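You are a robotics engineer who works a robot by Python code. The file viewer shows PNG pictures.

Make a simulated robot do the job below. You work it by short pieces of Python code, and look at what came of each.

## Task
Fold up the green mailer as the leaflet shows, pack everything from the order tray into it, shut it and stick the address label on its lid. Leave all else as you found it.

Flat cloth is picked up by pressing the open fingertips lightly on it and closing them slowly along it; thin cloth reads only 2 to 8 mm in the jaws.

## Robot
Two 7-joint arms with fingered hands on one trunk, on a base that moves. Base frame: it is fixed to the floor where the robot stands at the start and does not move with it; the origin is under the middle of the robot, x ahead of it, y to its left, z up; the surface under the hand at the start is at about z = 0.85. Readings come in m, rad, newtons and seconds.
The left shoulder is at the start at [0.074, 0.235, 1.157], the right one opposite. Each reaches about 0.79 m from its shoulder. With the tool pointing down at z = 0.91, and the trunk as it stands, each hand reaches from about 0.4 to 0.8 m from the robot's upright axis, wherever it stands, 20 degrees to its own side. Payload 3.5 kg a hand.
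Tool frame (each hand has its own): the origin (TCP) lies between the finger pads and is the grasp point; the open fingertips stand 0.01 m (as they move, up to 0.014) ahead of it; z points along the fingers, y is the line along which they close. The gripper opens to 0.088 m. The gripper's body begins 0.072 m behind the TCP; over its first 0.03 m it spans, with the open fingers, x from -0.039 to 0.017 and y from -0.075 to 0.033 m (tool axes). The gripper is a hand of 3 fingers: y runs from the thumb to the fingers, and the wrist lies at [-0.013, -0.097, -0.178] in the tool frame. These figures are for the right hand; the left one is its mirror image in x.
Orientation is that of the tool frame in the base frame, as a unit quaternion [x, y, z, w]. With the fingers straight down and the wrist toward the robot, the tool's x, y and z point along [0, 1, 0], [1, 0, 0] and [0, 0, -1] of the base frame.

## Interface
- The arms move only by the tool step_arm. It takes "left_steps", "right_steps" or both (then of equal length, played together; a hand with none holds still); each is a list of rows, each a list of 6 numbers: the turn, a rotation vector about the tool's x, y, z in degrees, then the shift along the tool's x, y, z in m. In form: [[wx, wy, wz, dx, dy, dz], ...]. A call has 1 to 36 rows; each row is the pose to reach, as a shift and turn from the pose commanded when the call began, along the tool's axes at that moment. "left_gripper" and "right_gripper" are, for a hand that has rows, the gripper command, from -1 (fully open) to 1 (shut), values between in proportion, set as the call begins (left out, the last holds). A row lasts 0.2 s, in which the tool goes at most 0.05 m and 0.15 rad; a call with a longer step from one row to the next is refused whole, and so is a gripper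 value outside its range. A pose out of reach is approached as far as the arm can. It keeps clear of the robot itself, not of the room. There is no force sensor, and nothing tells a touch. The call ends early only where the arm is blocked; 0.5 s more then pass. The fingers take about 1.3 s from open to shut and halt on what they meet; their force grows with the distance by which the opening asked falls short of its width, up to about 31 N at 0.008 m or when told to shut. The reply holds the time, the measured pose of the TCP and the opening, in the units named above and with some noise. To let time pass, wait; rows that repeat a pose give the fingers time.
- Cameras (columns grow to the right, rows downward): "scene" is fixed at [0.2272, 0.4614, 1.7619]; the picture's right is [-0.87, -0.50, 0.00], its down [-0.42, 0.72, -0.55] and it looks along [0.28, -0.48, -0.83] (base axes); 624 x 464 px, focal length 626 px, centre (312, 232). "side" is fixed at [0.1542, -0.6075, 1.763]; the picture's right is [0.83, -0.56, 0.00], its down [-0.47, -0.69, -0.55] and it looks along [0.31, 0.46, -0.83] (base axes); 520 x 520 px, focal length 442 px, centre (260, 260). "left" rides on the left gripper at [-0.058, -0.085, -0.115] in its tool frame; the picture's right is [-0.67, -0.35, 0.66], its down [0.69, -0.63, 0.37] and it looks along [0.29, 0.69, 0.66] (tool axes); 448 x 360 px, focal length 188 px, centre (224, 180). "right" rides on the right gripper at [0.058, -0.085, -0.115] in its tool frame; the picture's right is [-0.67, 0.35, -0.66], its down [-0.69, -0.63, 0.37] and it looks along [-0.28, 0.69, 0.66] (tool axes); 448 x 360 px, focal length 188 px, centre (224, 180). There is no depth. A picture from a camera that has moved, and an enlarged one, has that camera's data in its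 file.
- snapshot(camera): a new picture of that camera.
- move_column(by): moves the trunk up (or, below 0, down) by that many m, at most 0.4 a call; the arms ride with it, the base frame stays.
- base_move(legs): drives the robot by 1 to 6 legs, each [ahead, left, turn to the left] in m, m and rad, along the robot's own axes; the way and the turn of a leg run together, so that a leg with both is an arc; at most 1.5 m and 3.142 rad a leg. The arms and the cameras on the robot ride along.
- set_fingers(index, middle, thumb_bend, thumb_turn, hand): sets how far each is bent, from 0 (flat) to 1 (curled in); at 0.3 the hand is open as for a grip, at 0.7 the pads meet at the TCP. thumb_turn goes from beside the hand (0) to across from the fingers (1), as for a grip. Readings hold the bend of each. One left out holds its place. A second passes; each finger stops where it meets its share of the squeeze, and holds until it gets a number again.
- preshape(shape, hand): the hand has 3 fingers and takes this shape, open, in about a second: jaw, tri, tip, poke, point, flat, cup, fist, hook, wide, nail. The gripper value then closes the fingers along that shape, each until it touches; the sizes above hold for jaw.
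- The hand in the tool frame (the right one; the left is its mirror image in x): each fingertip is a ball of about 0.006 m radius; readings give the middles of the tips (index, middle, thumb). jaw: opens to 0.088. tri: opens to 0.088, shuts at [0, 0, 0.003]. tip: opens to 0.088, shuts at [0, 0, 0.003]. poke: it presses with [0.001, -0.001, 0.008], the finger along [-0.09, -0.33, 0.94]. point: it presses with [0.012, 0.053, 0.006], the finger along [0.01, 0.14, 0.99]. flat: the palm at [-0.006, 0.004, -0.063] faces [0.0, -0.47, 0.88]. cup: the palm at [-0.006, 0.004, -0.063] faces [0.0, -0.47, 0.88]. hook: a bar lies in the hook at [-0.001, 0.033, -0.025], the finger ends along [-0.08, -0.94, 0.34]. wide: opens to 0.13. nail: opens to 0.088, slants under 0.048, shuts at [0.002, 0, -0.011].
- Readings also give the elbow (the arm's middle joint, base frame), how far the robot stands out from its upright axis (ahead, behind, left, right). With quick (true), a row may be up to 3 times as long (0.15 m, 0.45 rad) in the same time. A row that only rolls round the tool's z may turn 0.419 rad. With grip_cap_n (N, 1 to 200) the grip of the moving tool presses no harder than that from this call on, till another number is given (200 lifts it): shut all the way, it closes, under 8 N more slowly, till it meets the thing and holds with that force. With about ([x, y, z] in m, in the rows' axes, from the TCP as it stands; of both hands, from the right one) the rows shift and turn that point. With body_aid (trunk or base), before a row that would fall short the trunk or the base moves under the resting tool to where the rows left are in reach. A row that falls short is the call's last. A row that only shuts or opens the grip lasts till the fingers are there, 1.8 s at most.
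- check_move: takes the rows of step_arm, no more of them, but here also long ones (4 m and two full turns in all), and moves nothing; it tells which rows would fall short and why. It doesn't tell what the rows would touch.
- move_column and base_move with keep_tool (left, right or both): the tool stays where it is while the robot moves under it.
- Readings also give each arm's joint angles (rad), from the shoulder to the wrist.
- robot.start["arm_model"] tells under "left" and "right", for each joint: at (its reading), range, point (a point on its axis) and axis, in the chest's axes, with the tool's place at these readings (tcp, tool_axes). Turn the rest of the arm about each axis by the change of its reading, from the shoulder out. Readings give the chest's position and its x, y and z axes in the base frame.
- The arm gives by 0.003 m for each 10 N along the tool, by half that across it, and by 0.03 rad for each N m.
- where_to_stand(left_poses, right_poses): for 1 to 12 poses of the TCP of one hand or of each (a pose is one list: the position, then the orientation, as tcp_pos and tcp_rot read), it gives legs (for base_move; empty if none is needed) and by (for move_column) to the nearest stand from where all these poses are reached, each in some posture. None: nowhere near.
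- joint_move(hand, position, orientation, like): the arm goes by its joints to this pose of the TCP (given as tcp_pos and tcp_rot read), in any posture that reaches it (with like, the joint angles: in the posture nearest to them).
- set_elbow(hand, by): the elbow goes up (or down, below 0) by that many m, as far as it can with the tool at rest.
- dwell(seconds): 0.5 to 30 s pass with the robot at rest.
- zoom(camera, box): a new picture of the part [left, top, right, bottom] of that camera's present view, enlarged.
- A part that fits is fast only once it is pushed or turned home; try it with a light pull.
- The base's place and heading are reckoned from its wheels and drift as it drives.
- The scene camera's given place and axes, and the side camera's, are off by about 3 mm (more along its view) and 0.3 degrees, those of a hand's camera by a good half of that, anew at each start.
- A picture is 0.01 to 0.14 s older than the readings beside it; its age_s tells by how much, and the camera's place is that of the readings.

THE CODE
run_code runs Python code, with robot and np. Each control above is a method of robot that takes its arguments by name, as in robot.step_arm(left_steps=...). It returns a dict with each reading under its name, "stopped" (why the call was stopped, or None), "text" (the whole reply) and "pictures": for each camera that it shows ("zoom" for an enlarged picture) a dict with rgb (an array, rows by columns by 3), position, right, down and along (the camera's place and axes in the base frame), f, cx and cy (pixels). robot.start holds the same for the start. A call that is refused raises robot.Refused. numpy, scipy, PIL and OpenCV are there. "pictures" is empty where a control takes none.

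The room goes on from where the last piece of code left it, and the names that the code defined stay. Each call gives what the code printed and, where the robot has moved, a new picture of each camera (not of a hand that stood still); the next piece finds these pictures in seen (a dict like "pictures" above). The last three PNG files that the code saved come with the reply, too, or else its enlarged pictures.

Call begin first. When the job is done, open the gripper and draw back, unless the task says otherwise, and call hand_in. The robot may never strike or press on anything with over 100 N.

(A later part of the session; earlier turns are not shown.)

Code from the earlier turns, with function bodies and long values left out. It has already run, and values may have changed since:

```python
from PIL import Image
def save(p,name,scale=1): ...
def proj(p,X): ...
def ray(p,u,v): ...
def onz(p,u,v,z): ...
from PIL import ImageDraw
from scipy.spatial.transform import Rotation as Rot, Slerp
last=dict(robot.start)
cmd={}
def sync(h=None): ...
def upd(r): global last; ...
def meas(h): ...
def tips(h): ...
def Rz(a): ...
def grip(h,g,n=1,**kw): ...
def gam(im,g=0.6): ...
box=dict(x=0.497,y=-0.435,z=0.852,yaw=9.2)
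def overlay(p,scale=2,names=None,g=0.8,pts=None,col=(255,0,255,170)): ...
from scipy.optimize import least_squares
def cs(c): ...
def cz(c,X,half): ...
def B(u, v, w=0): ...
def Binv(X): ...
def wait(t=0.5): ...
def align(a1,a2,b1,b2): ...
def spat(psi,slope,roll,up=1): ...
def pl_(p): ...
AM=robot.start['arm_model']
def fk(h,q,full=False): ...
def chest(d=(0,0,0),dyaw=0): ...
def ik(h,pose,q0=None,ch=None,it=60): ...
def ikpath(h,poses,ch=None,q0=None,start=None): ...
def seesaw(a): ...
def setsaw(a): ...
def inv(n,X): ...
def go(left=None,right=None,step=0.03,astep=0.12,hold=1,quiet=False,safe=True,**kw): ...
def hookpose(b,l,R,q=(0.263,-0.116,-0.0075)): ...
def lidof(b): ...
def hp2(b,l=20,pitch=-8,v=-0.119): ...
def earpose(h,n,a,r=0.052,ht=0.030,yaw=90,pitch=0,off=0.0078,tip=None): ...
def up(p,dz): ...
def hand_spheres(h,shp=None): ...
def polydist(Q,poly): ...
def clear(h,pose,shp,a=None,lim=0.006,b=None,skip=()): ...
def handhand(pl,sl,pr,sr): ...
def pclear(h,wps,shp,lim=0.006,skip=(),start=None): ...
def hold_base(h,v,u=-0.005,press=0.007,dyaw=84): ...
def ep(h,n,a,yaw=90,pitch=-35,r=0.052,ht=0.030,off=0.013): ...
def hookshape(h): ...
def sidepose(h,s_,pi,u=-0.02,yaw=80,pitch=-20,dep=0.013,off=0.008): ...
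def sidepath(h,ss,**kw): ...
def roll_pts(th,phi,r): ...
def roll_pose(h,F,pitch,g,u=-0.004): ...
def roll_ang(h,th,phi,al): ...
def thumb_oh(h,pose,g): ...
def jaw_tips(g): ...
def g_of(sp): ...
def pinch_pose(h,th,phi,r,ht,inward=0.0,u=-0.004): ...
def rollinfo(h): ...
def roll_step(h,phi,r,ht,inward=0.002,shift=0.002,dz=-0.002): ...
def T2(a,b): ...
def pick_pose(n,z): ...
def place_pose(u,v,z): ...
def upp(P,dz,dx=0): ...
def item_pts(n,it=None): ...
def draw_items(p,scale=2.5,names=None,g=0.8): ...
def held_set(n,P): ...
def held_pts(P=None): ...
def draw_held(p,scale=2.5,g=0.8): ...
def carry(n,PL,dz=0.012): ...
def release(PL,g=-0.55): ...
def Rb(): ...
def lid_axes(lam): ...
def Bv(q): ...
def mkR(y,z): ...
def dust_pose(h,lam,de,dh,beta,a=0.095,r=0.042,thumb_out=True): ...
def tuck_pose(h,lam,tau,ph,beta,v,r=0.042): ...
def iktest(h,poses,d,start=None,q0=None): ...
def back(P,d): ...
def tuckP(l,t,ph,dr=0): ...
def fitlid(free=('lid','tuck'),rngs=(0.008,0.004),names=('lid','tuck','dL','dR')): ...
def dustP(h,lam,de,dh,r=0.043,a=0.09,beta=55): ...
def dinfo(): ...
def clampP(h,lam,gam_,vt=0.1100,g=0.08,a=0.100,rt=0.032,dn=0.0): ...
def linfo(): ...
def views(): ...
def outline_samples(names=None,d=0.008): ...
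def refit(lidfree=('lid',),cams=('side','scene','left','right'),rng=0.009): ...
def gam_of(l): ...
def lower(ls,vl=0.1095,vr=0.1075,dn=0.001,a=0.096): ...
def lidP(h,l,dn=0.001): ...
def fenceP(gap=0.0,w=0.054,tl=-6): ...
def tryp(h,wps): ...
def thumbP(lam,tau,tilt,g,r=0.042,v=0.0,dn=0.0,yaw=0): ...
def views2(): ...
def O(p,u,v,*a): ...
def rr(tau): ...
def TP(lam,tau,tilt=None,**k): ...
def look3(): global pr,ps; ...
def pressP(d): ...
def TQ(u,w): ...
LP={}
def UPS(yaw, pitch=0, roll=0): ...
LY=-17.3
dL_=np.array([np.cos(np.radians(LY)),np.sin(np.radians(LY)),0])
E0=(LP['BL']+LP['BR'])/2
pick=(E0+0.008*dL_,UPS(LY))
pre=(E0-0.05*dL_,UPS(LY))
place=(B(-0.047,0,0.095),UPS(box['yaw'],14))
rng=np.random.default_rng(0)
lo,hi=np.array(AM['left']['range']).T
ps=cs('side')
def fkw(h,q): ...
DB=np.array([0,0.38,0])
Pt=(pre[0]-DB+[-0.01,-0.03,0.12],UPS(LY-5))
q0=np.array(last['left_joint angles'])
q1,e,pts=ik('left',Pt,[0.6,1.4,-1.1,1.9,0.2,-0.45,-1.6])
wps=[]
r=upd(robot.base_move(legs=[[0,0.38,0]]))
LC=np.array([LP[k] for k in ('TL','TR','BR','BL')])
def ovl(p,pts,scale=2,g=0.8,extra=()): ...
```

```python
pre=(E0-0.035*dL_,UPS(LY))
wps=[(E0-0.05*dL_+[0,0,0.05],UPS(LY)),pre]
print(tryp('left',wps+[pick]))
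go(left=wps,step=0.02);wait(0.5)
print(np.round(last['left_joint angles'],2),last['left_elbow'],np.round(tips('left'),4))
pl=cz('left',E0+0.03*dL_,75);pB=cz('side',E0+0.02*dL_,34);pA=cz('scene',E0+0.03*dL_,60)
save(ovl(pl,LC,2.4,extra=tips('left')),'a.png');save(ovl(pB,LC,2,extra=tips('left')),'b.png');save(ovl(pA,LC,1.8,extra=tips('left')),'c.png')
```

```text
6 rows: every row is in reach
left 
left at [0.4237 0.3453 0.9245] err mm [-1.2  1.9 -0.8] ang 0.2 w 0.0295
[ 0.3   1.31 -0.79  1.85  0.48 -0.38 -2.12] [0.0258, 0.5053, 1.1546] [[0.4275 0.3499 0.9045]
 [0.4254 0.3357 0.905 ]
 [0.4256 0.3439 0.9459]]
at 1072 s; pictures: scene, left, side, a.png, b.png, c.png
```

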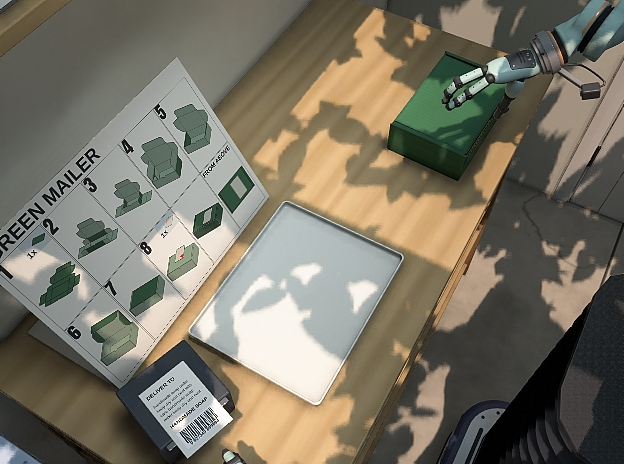

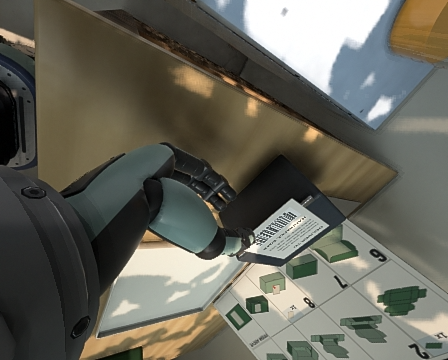

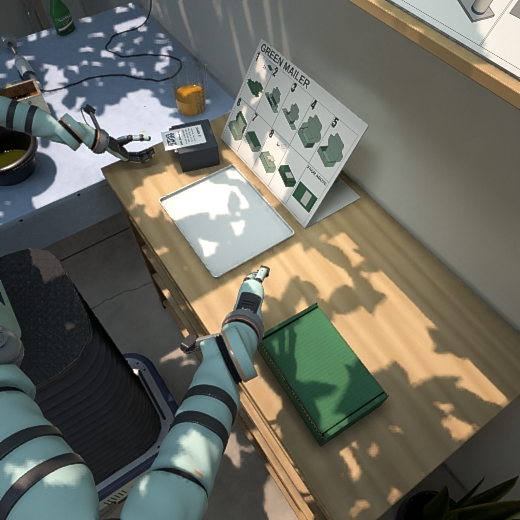

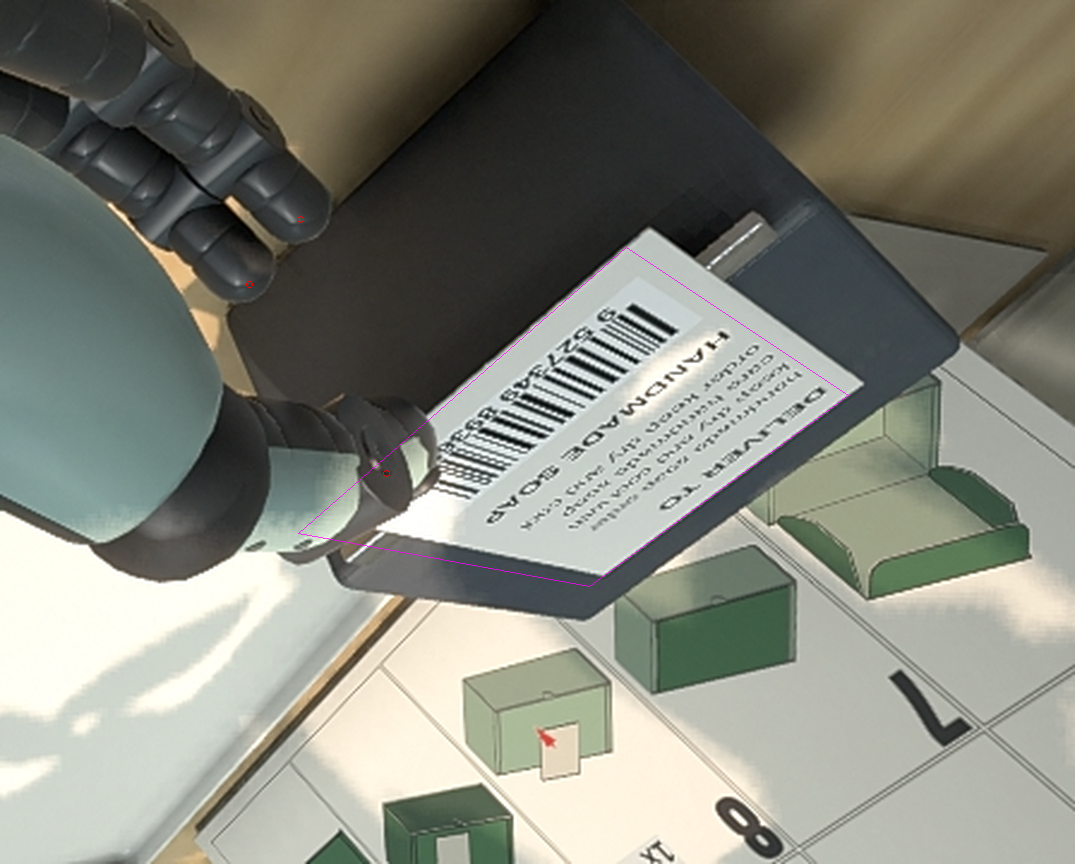

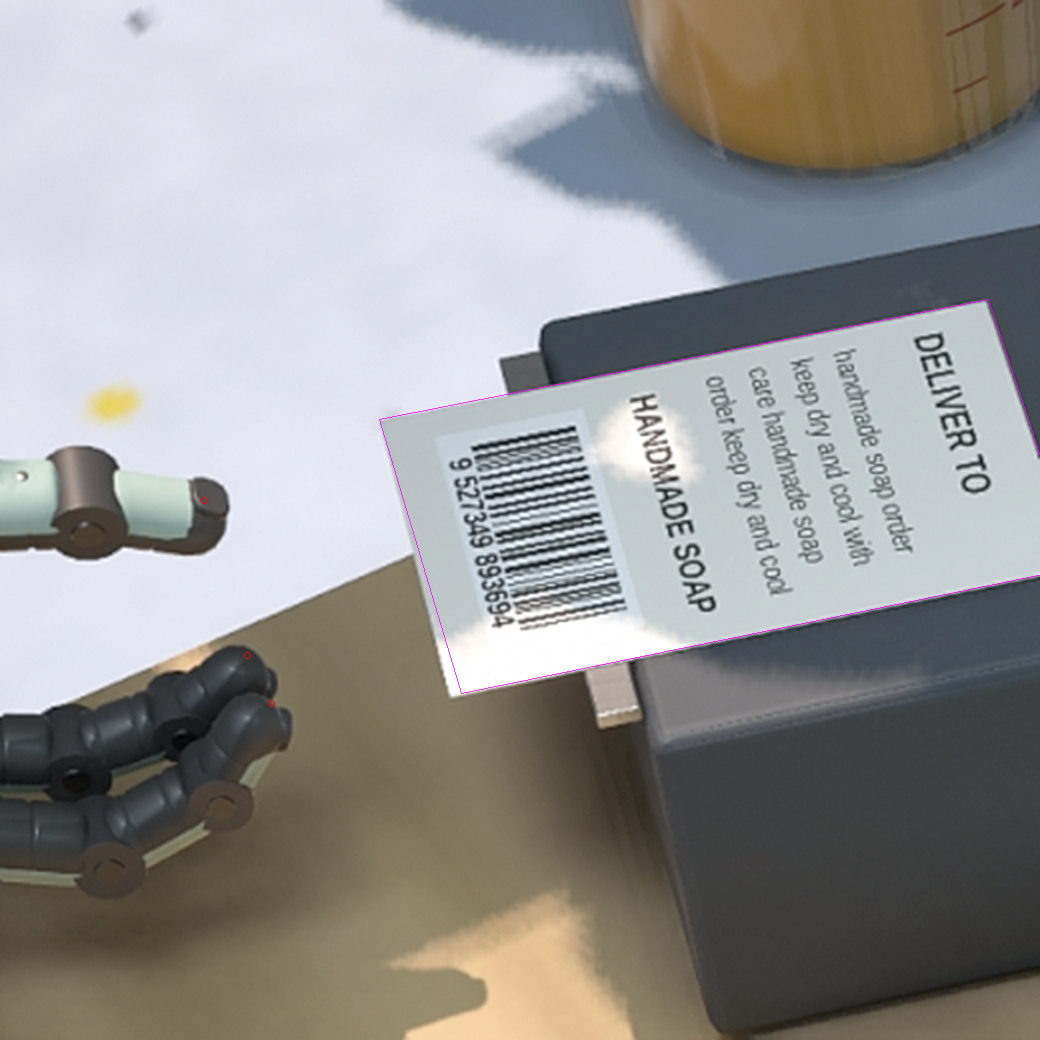

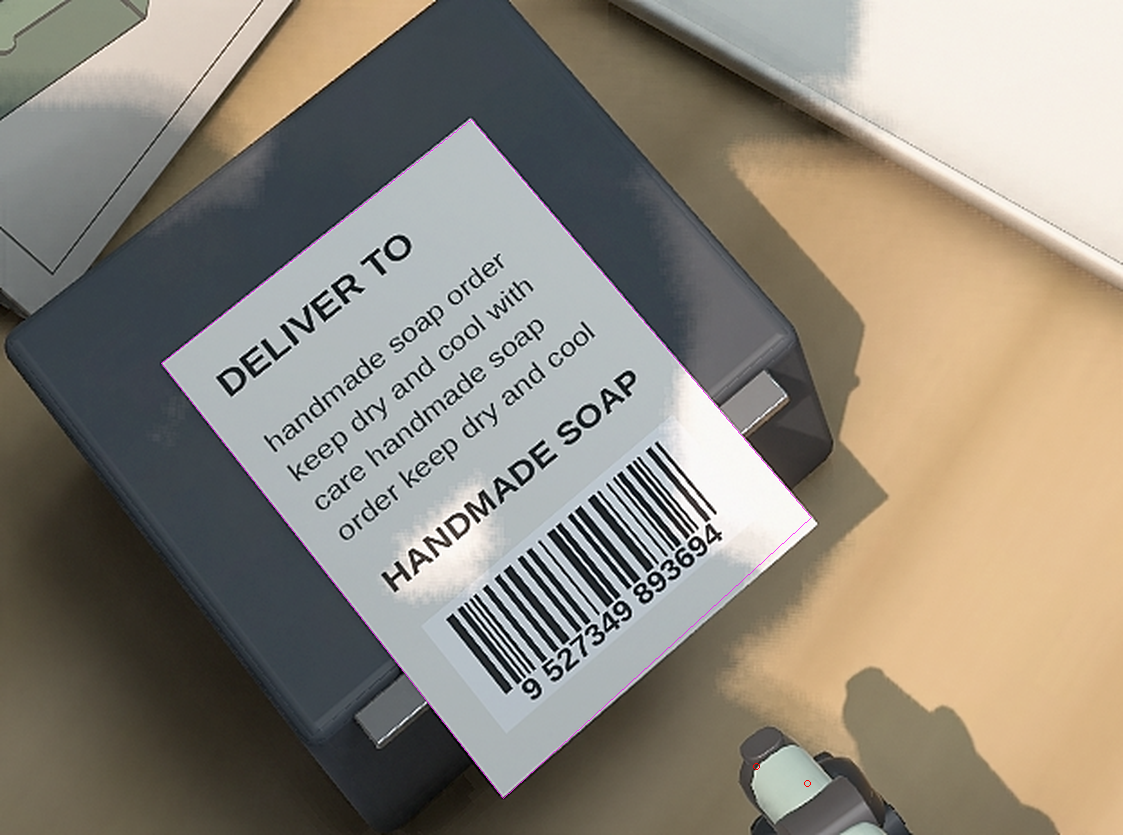

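```python
LWd,LLn=0.0757,0.1135
LQ={'BL':[0,LWd/2,0],'BR':[0,-LWd/2,0],'TL':[LLn,LWd/2,0],'TR':[LLn,-LWd/2,0]}
def lab_fit(obs,x0,free=(0,1,2,3),w=None):
    # x: near-edge middle xyz, yaw, pitch(down+), roll
    x0=np.array(x0,float)
    def pose(x): return x[:3],Rz(x[3])*Rot.from_euler('y',x[4],degrees=True)*Rot.from_euler('x',x[5],degrees=True)
    def full(z): x=x0.copy();x[list(free)]=z;return x
    def rs(z):
        t,R=pose(full(z));out=[]
        for o in obs:
            p,u,v=o[:3];X=t+R.apply(LQ[o[3]]);k=((X-p['position'])@p['along'])/p['f']*1000
            if len(o)==4: out+=list((proj(p,X)-[u,v])*k)
            else:
                X2=t+R.apply(LQ[o[4]]);o_,d=ray(p,u,v);nn=np.cross(d,X2-X);nn/=np.linalg.norm(nn);out.append((X-o_)@nn*1000)
        return np.array(out)
    o=least_squares(rs,x0[list(free)],x_scale=np.array([.001,.001,.001,.5,.5,.5])[list(free)]);x=full(o.x)
    print(np.round(x,4),'res',np.round(o.fun,1));return x,pose(x)
s=2.4
obs=[(pl,650/s,229/s,'BL'),(pl,863/s,383/s,'TL'),(pl,600/s,575/s,'TR'),(pl,432/s,411/s,'BL','BR'),(pl,385/s,530/s,'BR','TR')]
xl,(tl_,Rl)=lab_fit(obs,[*E0,LY,0,0])
xl2,_=lab_fit(obs,[*E0,LY,0,0],free=(0,1,3))
print(E0)
```

```text
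[  0.4591   0.3376   0.9249 -17.608    0.       0.    ] res [-0.  -0.2 -0.2  0.1  0.3  0.1  0.   0.1]
[  0.4583   0.338    0.9253 -17.6051   0.       0.    ] res [-0.  -0.3 -0.1  0.1  0.3  0.3  0.1  0.2]
[0.4583 0.333  0.9253]
at 1072 s; pictures: none, as the robot has not moved
```

```python
E1=np.array([0.4588,0.3378,0.9250]);LY=-17.6;dL_=np.array([np.cos(np.radians(LY)),np.sin(np.radians(LY)),0])
tgt=E1+0.0075*dL_+[0,0,-0.0005]
go(left=[(tgt-0.02*dL_,UPS(LY)),(tgt,UPS(LY))],step=0.008);wait(0.5)
e=meas('left')[0]-tgt
go(left=(tgt-0.8*e,UPS(LY)),hold=2);wait(0.5);print('off target mm',np.round((meas('left')[0]-tgt)*1000,1))
def LCof(t,R): return t+R.apply([LQ[k] for k in ('TL','TR','BR','BL')])
LC1=LCof(E1,Rz(LY))
def look4(X,C):
    global pl,pB,pA
    pl=cz('left',X,90);pB=cz('side',X,36)
    save(ovl(pl,C,2.4,extra=tips('left')),'a.png');save(ovl(pB,C,2,extra=tips('left')),'b.png')
look4(E1+0.025*dL_,LC1)
```

```text
left at [0.4651 0.3365 0.9239] err mm [-0.8  1.  -0.6] ang 0.1 w 0.0295
left at [0.4657 0.3358 0.9226] err mm [-1.1  1.1 -2.3] ang 0.3 w 0.0295
off target mm [-0.2  0.3 -1.9]
at 1082 s; pictures: scene, left, side, a.png, b.png
```

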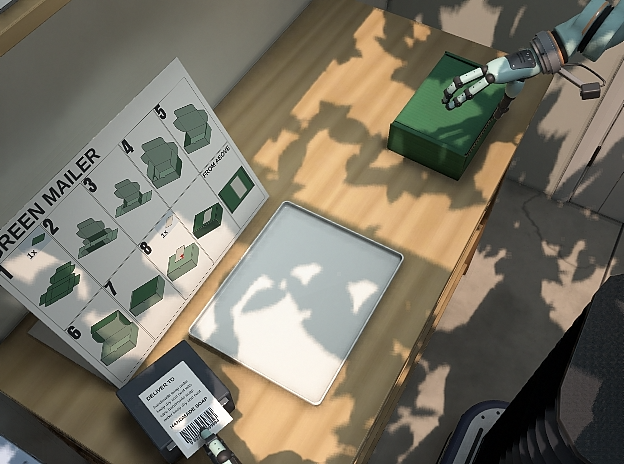

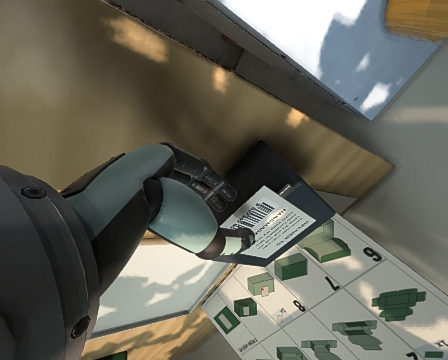

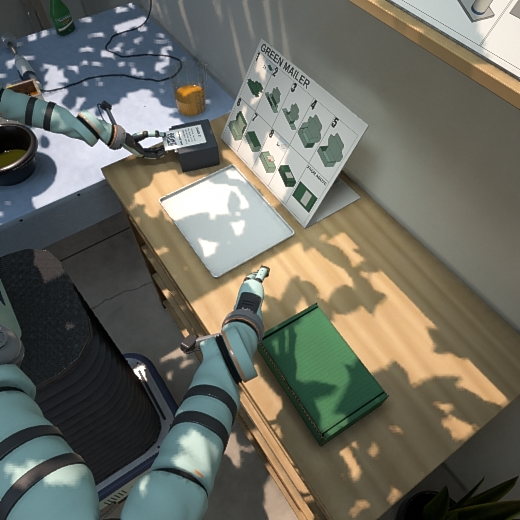

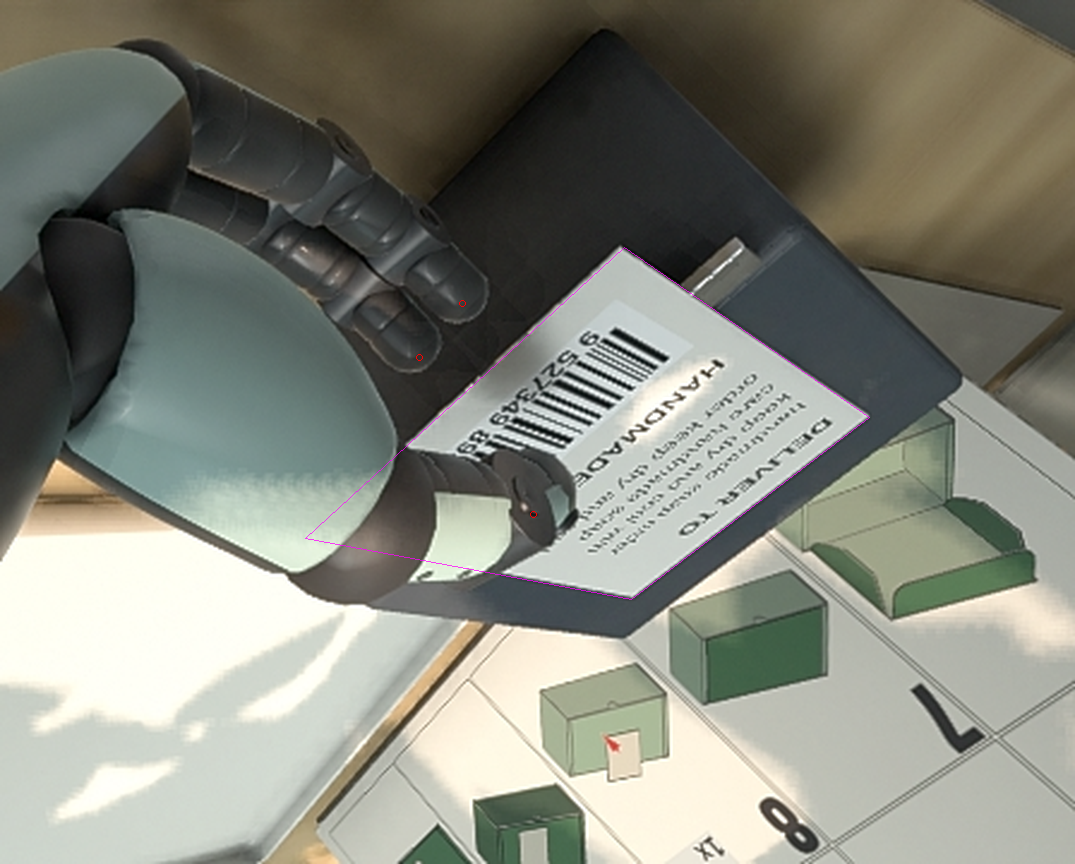

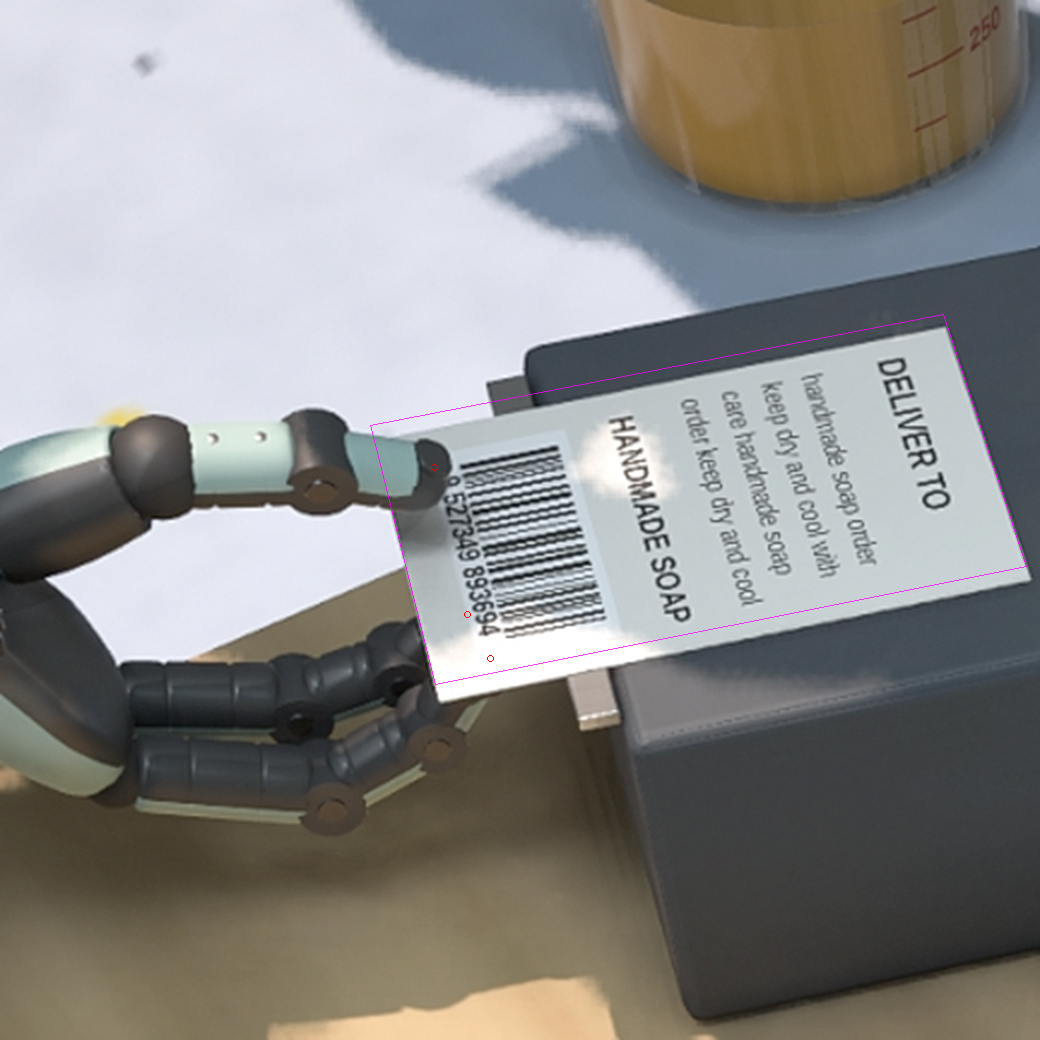

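```python
go(left=(cmd['left'][0]+[0,0,0.002],None),hold=2,left_gripper=0.72);wait(1)
print('off',np.round((meas('left')[0]-tgt)*1000,1),np.round(tips('left'),4),last['left_fingertips'])
mid=(tips('left')[:2,2].mean()+tips('left')[2,2])/2;print('mid z',mid)
if abs(mid-0.925)>0.0009:
    go(left=(cmd['left'][0]+[0,0,0.925-mid],None),hold=2);wait(0.5)
    print('mid z',(tips('left')[:2,2].mean()+tips('left')[2,2])/2)
grip('left',1,3,grip_cap_n=7);wait(1.5)
print(last['left_fingertips'],last['left_grip_width'],np.round(tips('left'),4))
look4(E1+0.025*dL_,LC1)
```

```text
left at [0.4656 0.3355 0.9253] err mm [-1.2  0.8 -1.6] ang 0.3 w 0.0153
off [-0.3 -0.1  0.8] [[0.4696 0.3392 0.9138]
 [0.4654 0.3257 0.9132]
 [0.4676 0.3355 0.9385]] [[-0.0048, 0.0115, 0.0027], [0.0093, 0.0121, 0.0027], [-0.0007, -0.0132, 0.0018]]
mid z 0.925992570046406
left at [0.4663 0.3367 0.9246] err mm [-0.5  2.  -1.3] ang 0.3 w 0.0133
mid z 0.9252893557133235
left grip 1 [0.71, 0.7, 0.7, 1.0] [[-0.0055, 0.0033, 0.0024], [0.0098, 0.0037, 0.004], [-0.0003, -0.0052, 0.0018]] 0.0
[[-0.0055, 0.0033, 0.0024], [0.0089, 0.004, 0.004], [-0.0003, -0.0052, 0.0018]] 0.0 [[0.4702 0.341  0.9215]
 [0.4674 0.3268 0.9208]
 [0.4681 0.3362 0.93  ]]
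at 1094 s; pictures: scene, left, side, a.png, b.png
```

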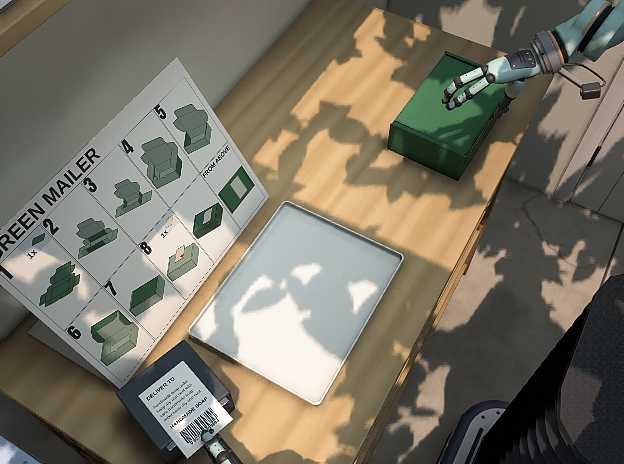

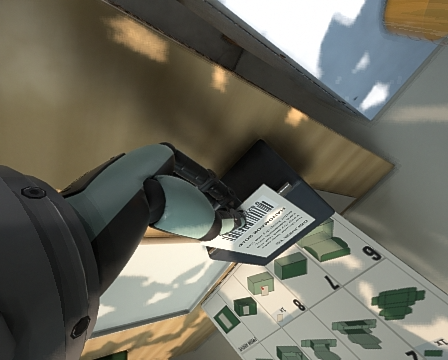

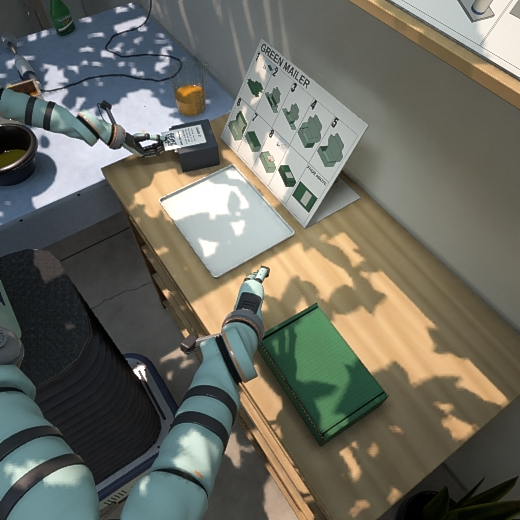

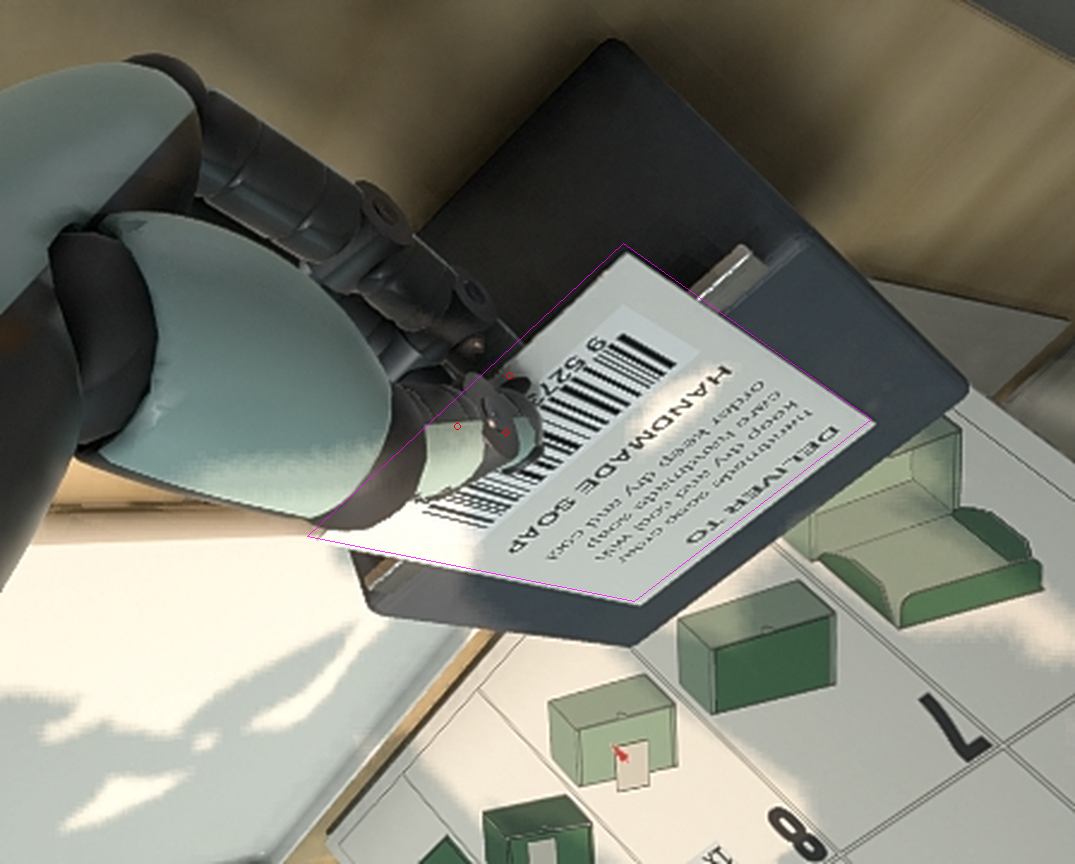

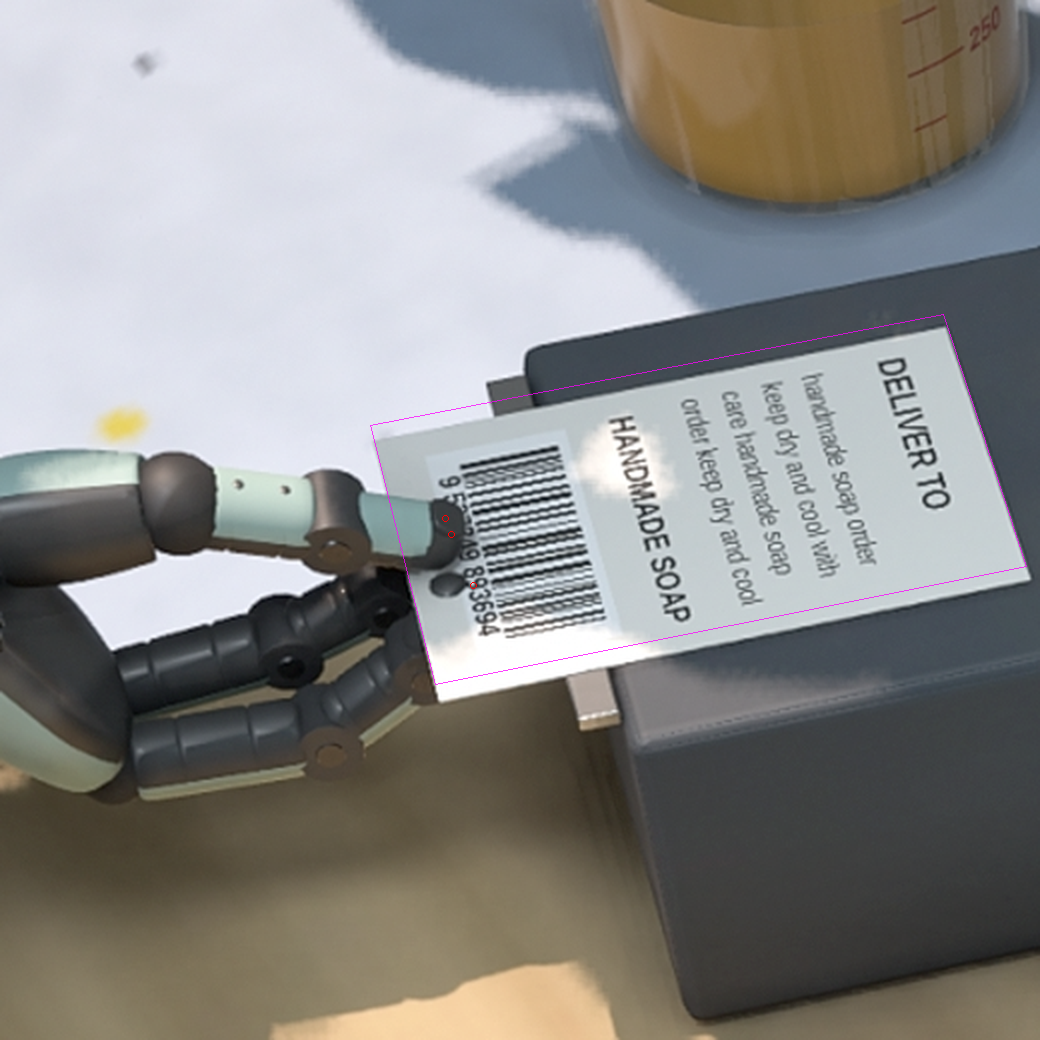

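```python
Pg=meas('left');LT=(Pg[1].inv().apply(E1-Pg[0]),Pg[1].inv()*Rz(LY))   # label in the tool frame
def labnow():
    p,R=meas('left');return p+R.apply(LT[0]),R*LT[1]
go(left=(cmd['left'][0]-0.012*dL_+[0,0,0.004],None),step=0.003,hold=2);wait(0.5)
print(last['left_fingertips'],last['left_grip_width'])
look4(E1+0.015*dL_,LCof(*labnow()))
```

```text
left at [0.4556 0.34   0.9275] err mm [ 0.3  1.7 -2.4] ang 0.4 w 0.0
[[-0.0055, 0.0033, 0.0024], [0.0093, 0.0028, 0.0044], [-0.0012, -0.0041, 0.0019]] 0.0
at 1101 s; pictures: scene, left, side, a.png, b.png
```

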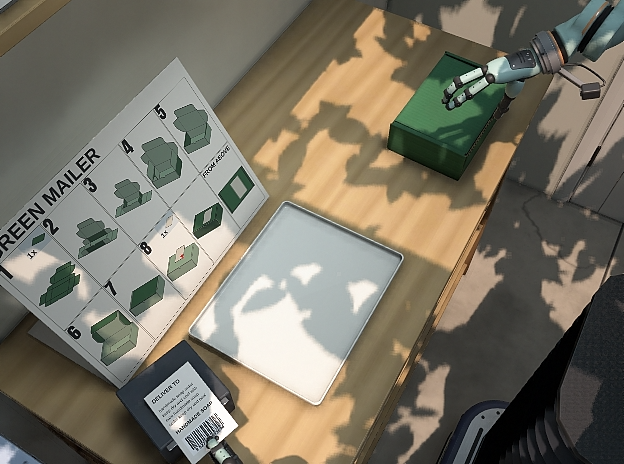

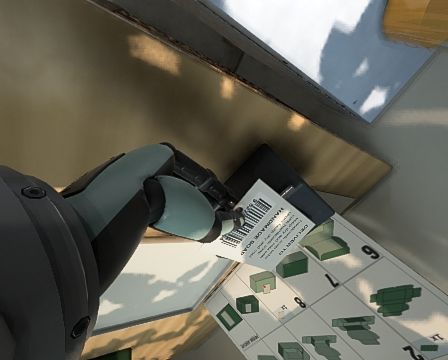

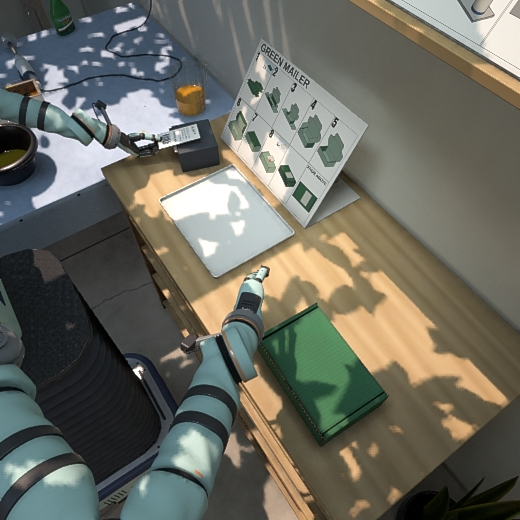

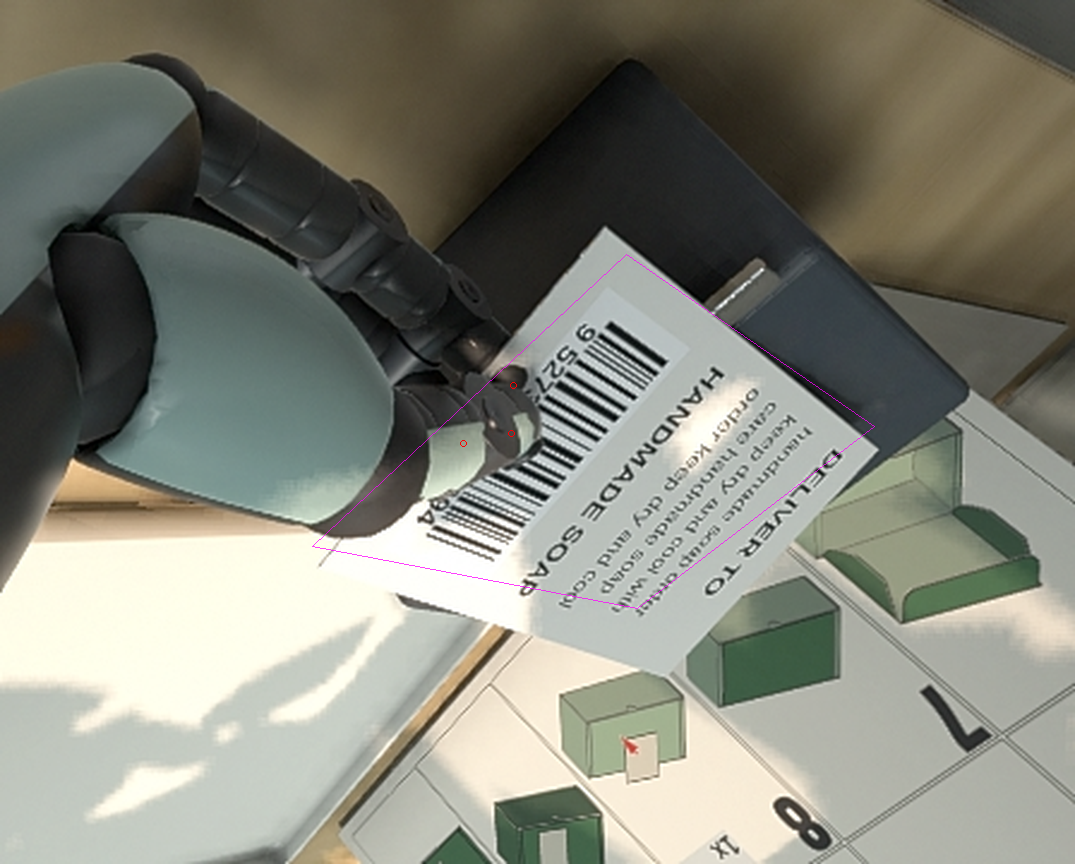

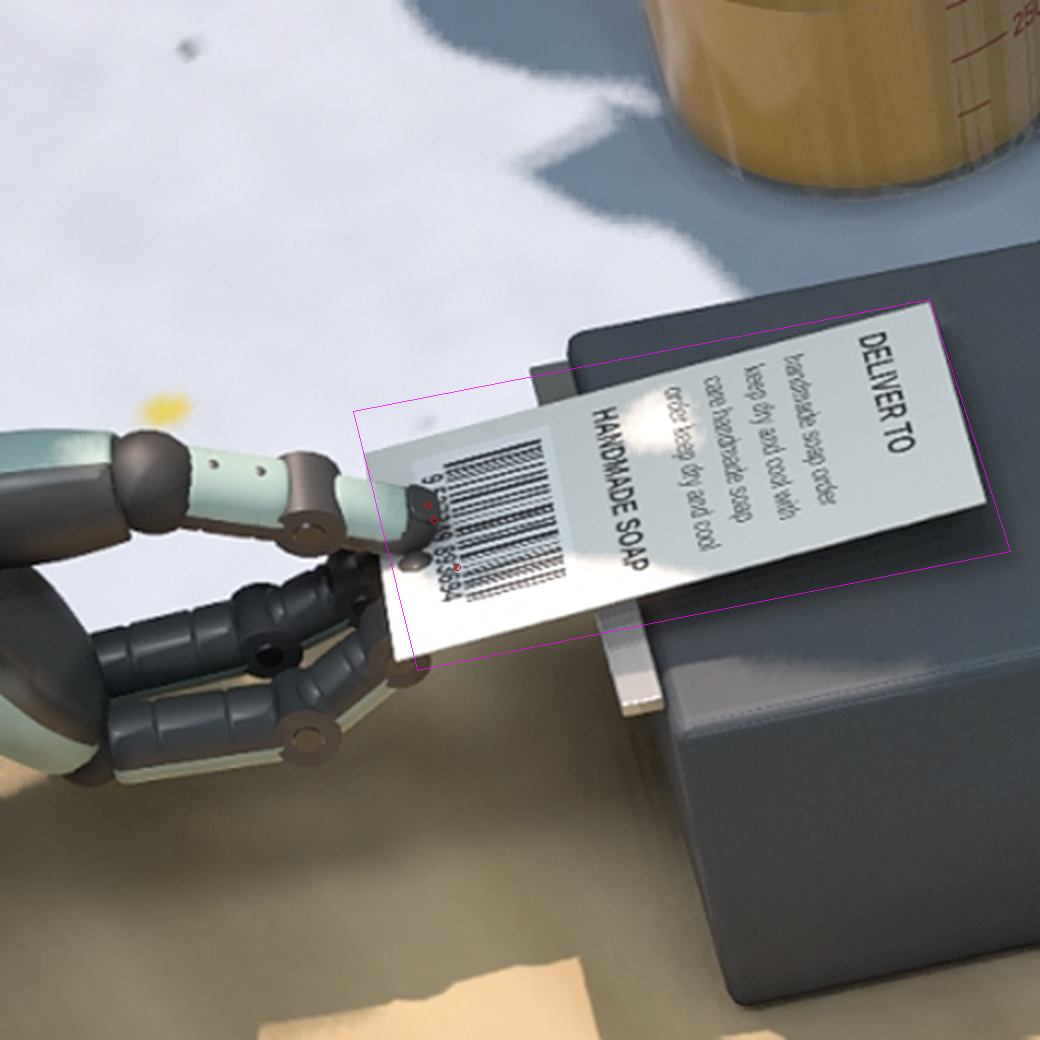

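```python
go(left=(cmd['left'][0]-0.010*dL_+[0,0,0.02],None),step=0.006)
go(left=(cmd['left'][0]-0.02*dL_+[0,-0.02,0.07],None),step=0.015);wait(1)
print(last['left_fingertips'],last['left_grip_width'])
t_,R_=labnow();look4(t_+R_.apply([0.04,0,0]),LCof(t_,R_))
```

```text
left at [0.4453 0.3416 0.9483] err mm [-0.5  0.3 -1.6] ang 0.3 w 0.0
left at [0.4253 0.3277 1.0202] err mm [-1.5  0.3  0.3] ang 0.4 w 0.0
[[-0.005, 0.005, 0.0028], [0.0096, 0.003, 0.003], [-0.0001, -0.0051, 0.0018]] 0.0
at 1110 s; pictures: scene, left, side, a.png, b.png
```

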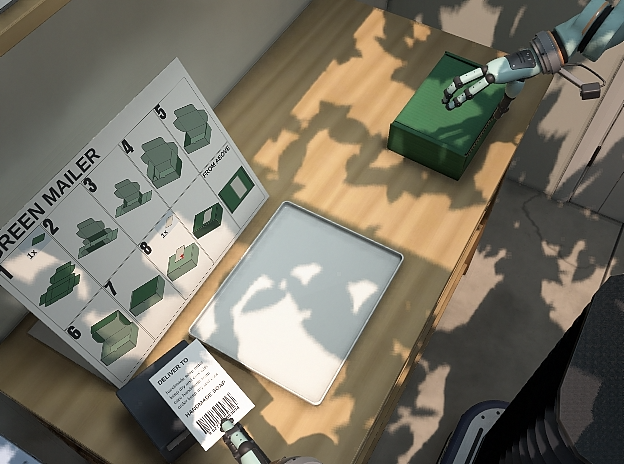

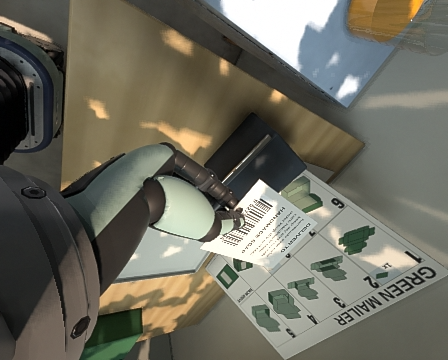

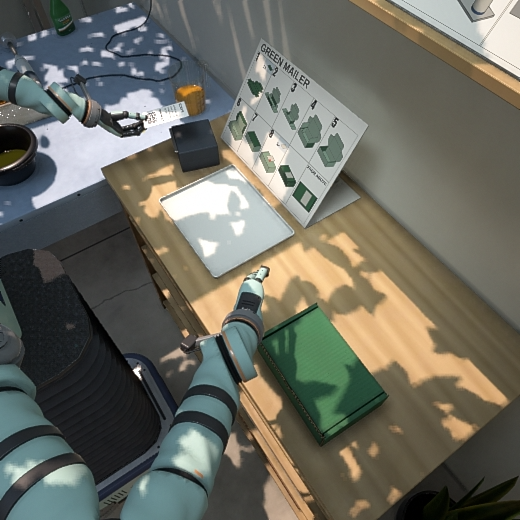

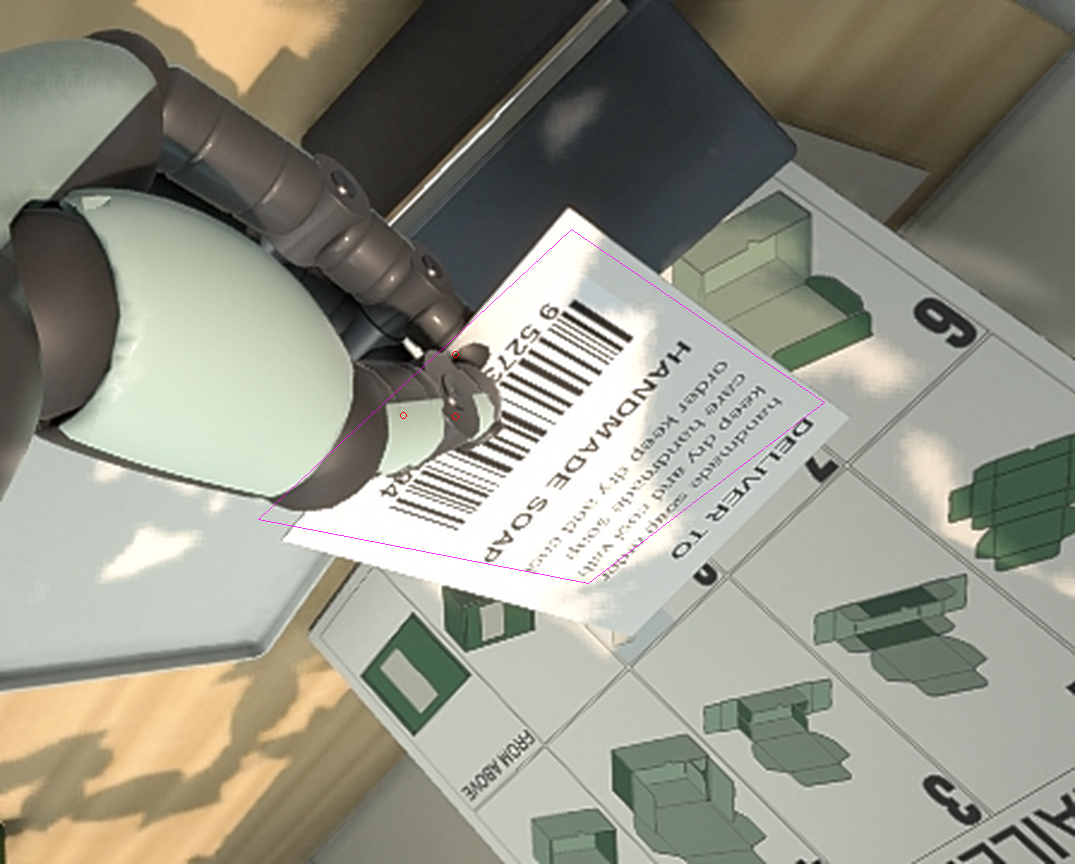

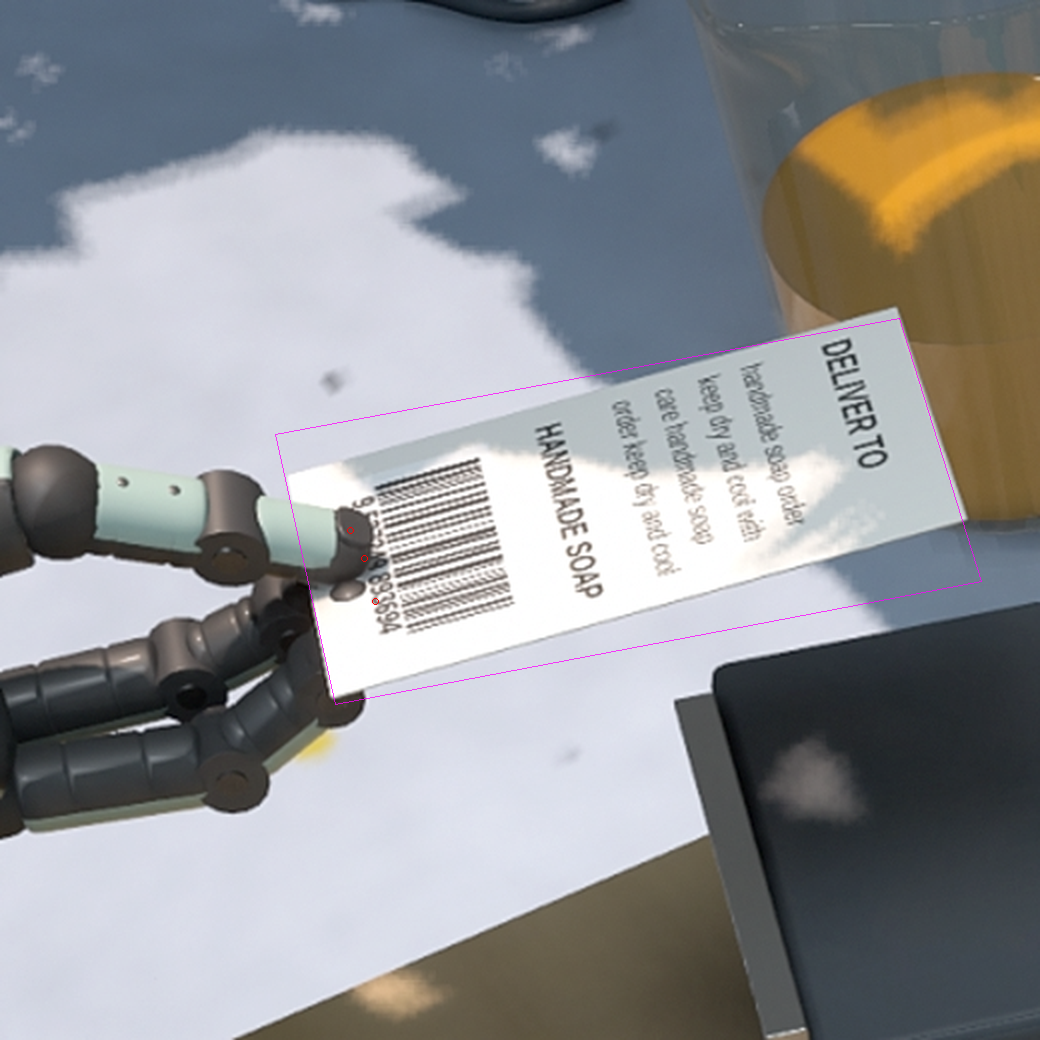

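```python
def labset(pts,s=2.4,p=None,free=(0,1,2,3,4,5)):
    global LT
    p=p or pl;t,R=labnow();y,pt,ro=R.as_euler('ZYX',degrees=True)
    x,(t,R)=lab_fit([(p,u/s,v/s)+tuple(k.split('-')) for k,(u,v) in pts],[*t,y,pt,ro],free)
    P=meas('left');LT=(P[1].inv().apply(t-P[0]),P[1].inv()*R);print('in tool',np.round(LT[0]*1000,1),'rel ypr',np.round((UPS(0)*LT[1]).as_euler('ZYX',degrees=True),1))
labset([('BL',(569,207)),('TL',(850,415)),('TR',(622,638)),('BR',(282,540))])
print(tryp('left',[(cmd['left'][0]+[0,-0.12,0.01],UPS(-8))]))
go(left=(cmd['left'][0]+[0,-0.12,0.01],UPS(-8)),step=0.02)
r=upd(robot.base_move(legs=[[0.005,-0.42,0.006]]));print(r.get('stopped'),r['text'].split('time:')[0]);wait(1);sync()
print(last['robot x, y, heading'],np.round(cmd['left'][0],3),np.round(cmd['right'][0],3),last['left_fingertips'])
views()
```

```text
[  0.4196   0.3309   1.0208 -17.7958  -4.9789  -7.7897] res [ 0.5 -0.1 -0.7  0.5  1.  -0.4 -0.7  0. ]
in tool [-1.2 -0.9 -6.7] rel ypr [-0.4 -5.2 -7.8]
4 rows: every row is in reach
left 
left at [0.4253 0.2061 1.0288] err mm [-1.5 -1.3 -1.1] ang 0.4 w 0.0
None 
[-0.0691, -0.431, -0.002] [ 0.434 -0.212  1.028] [ 0.368 -0.695  1.05 ] [[-0.005, 0.005, 0.0028], [0.0096, 0.003, 0.003], [-0.0001, -0.0051, 0.0018]]
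at 1124 s; pictures: scene, right, left, side, a.png, b.png, c.png
```

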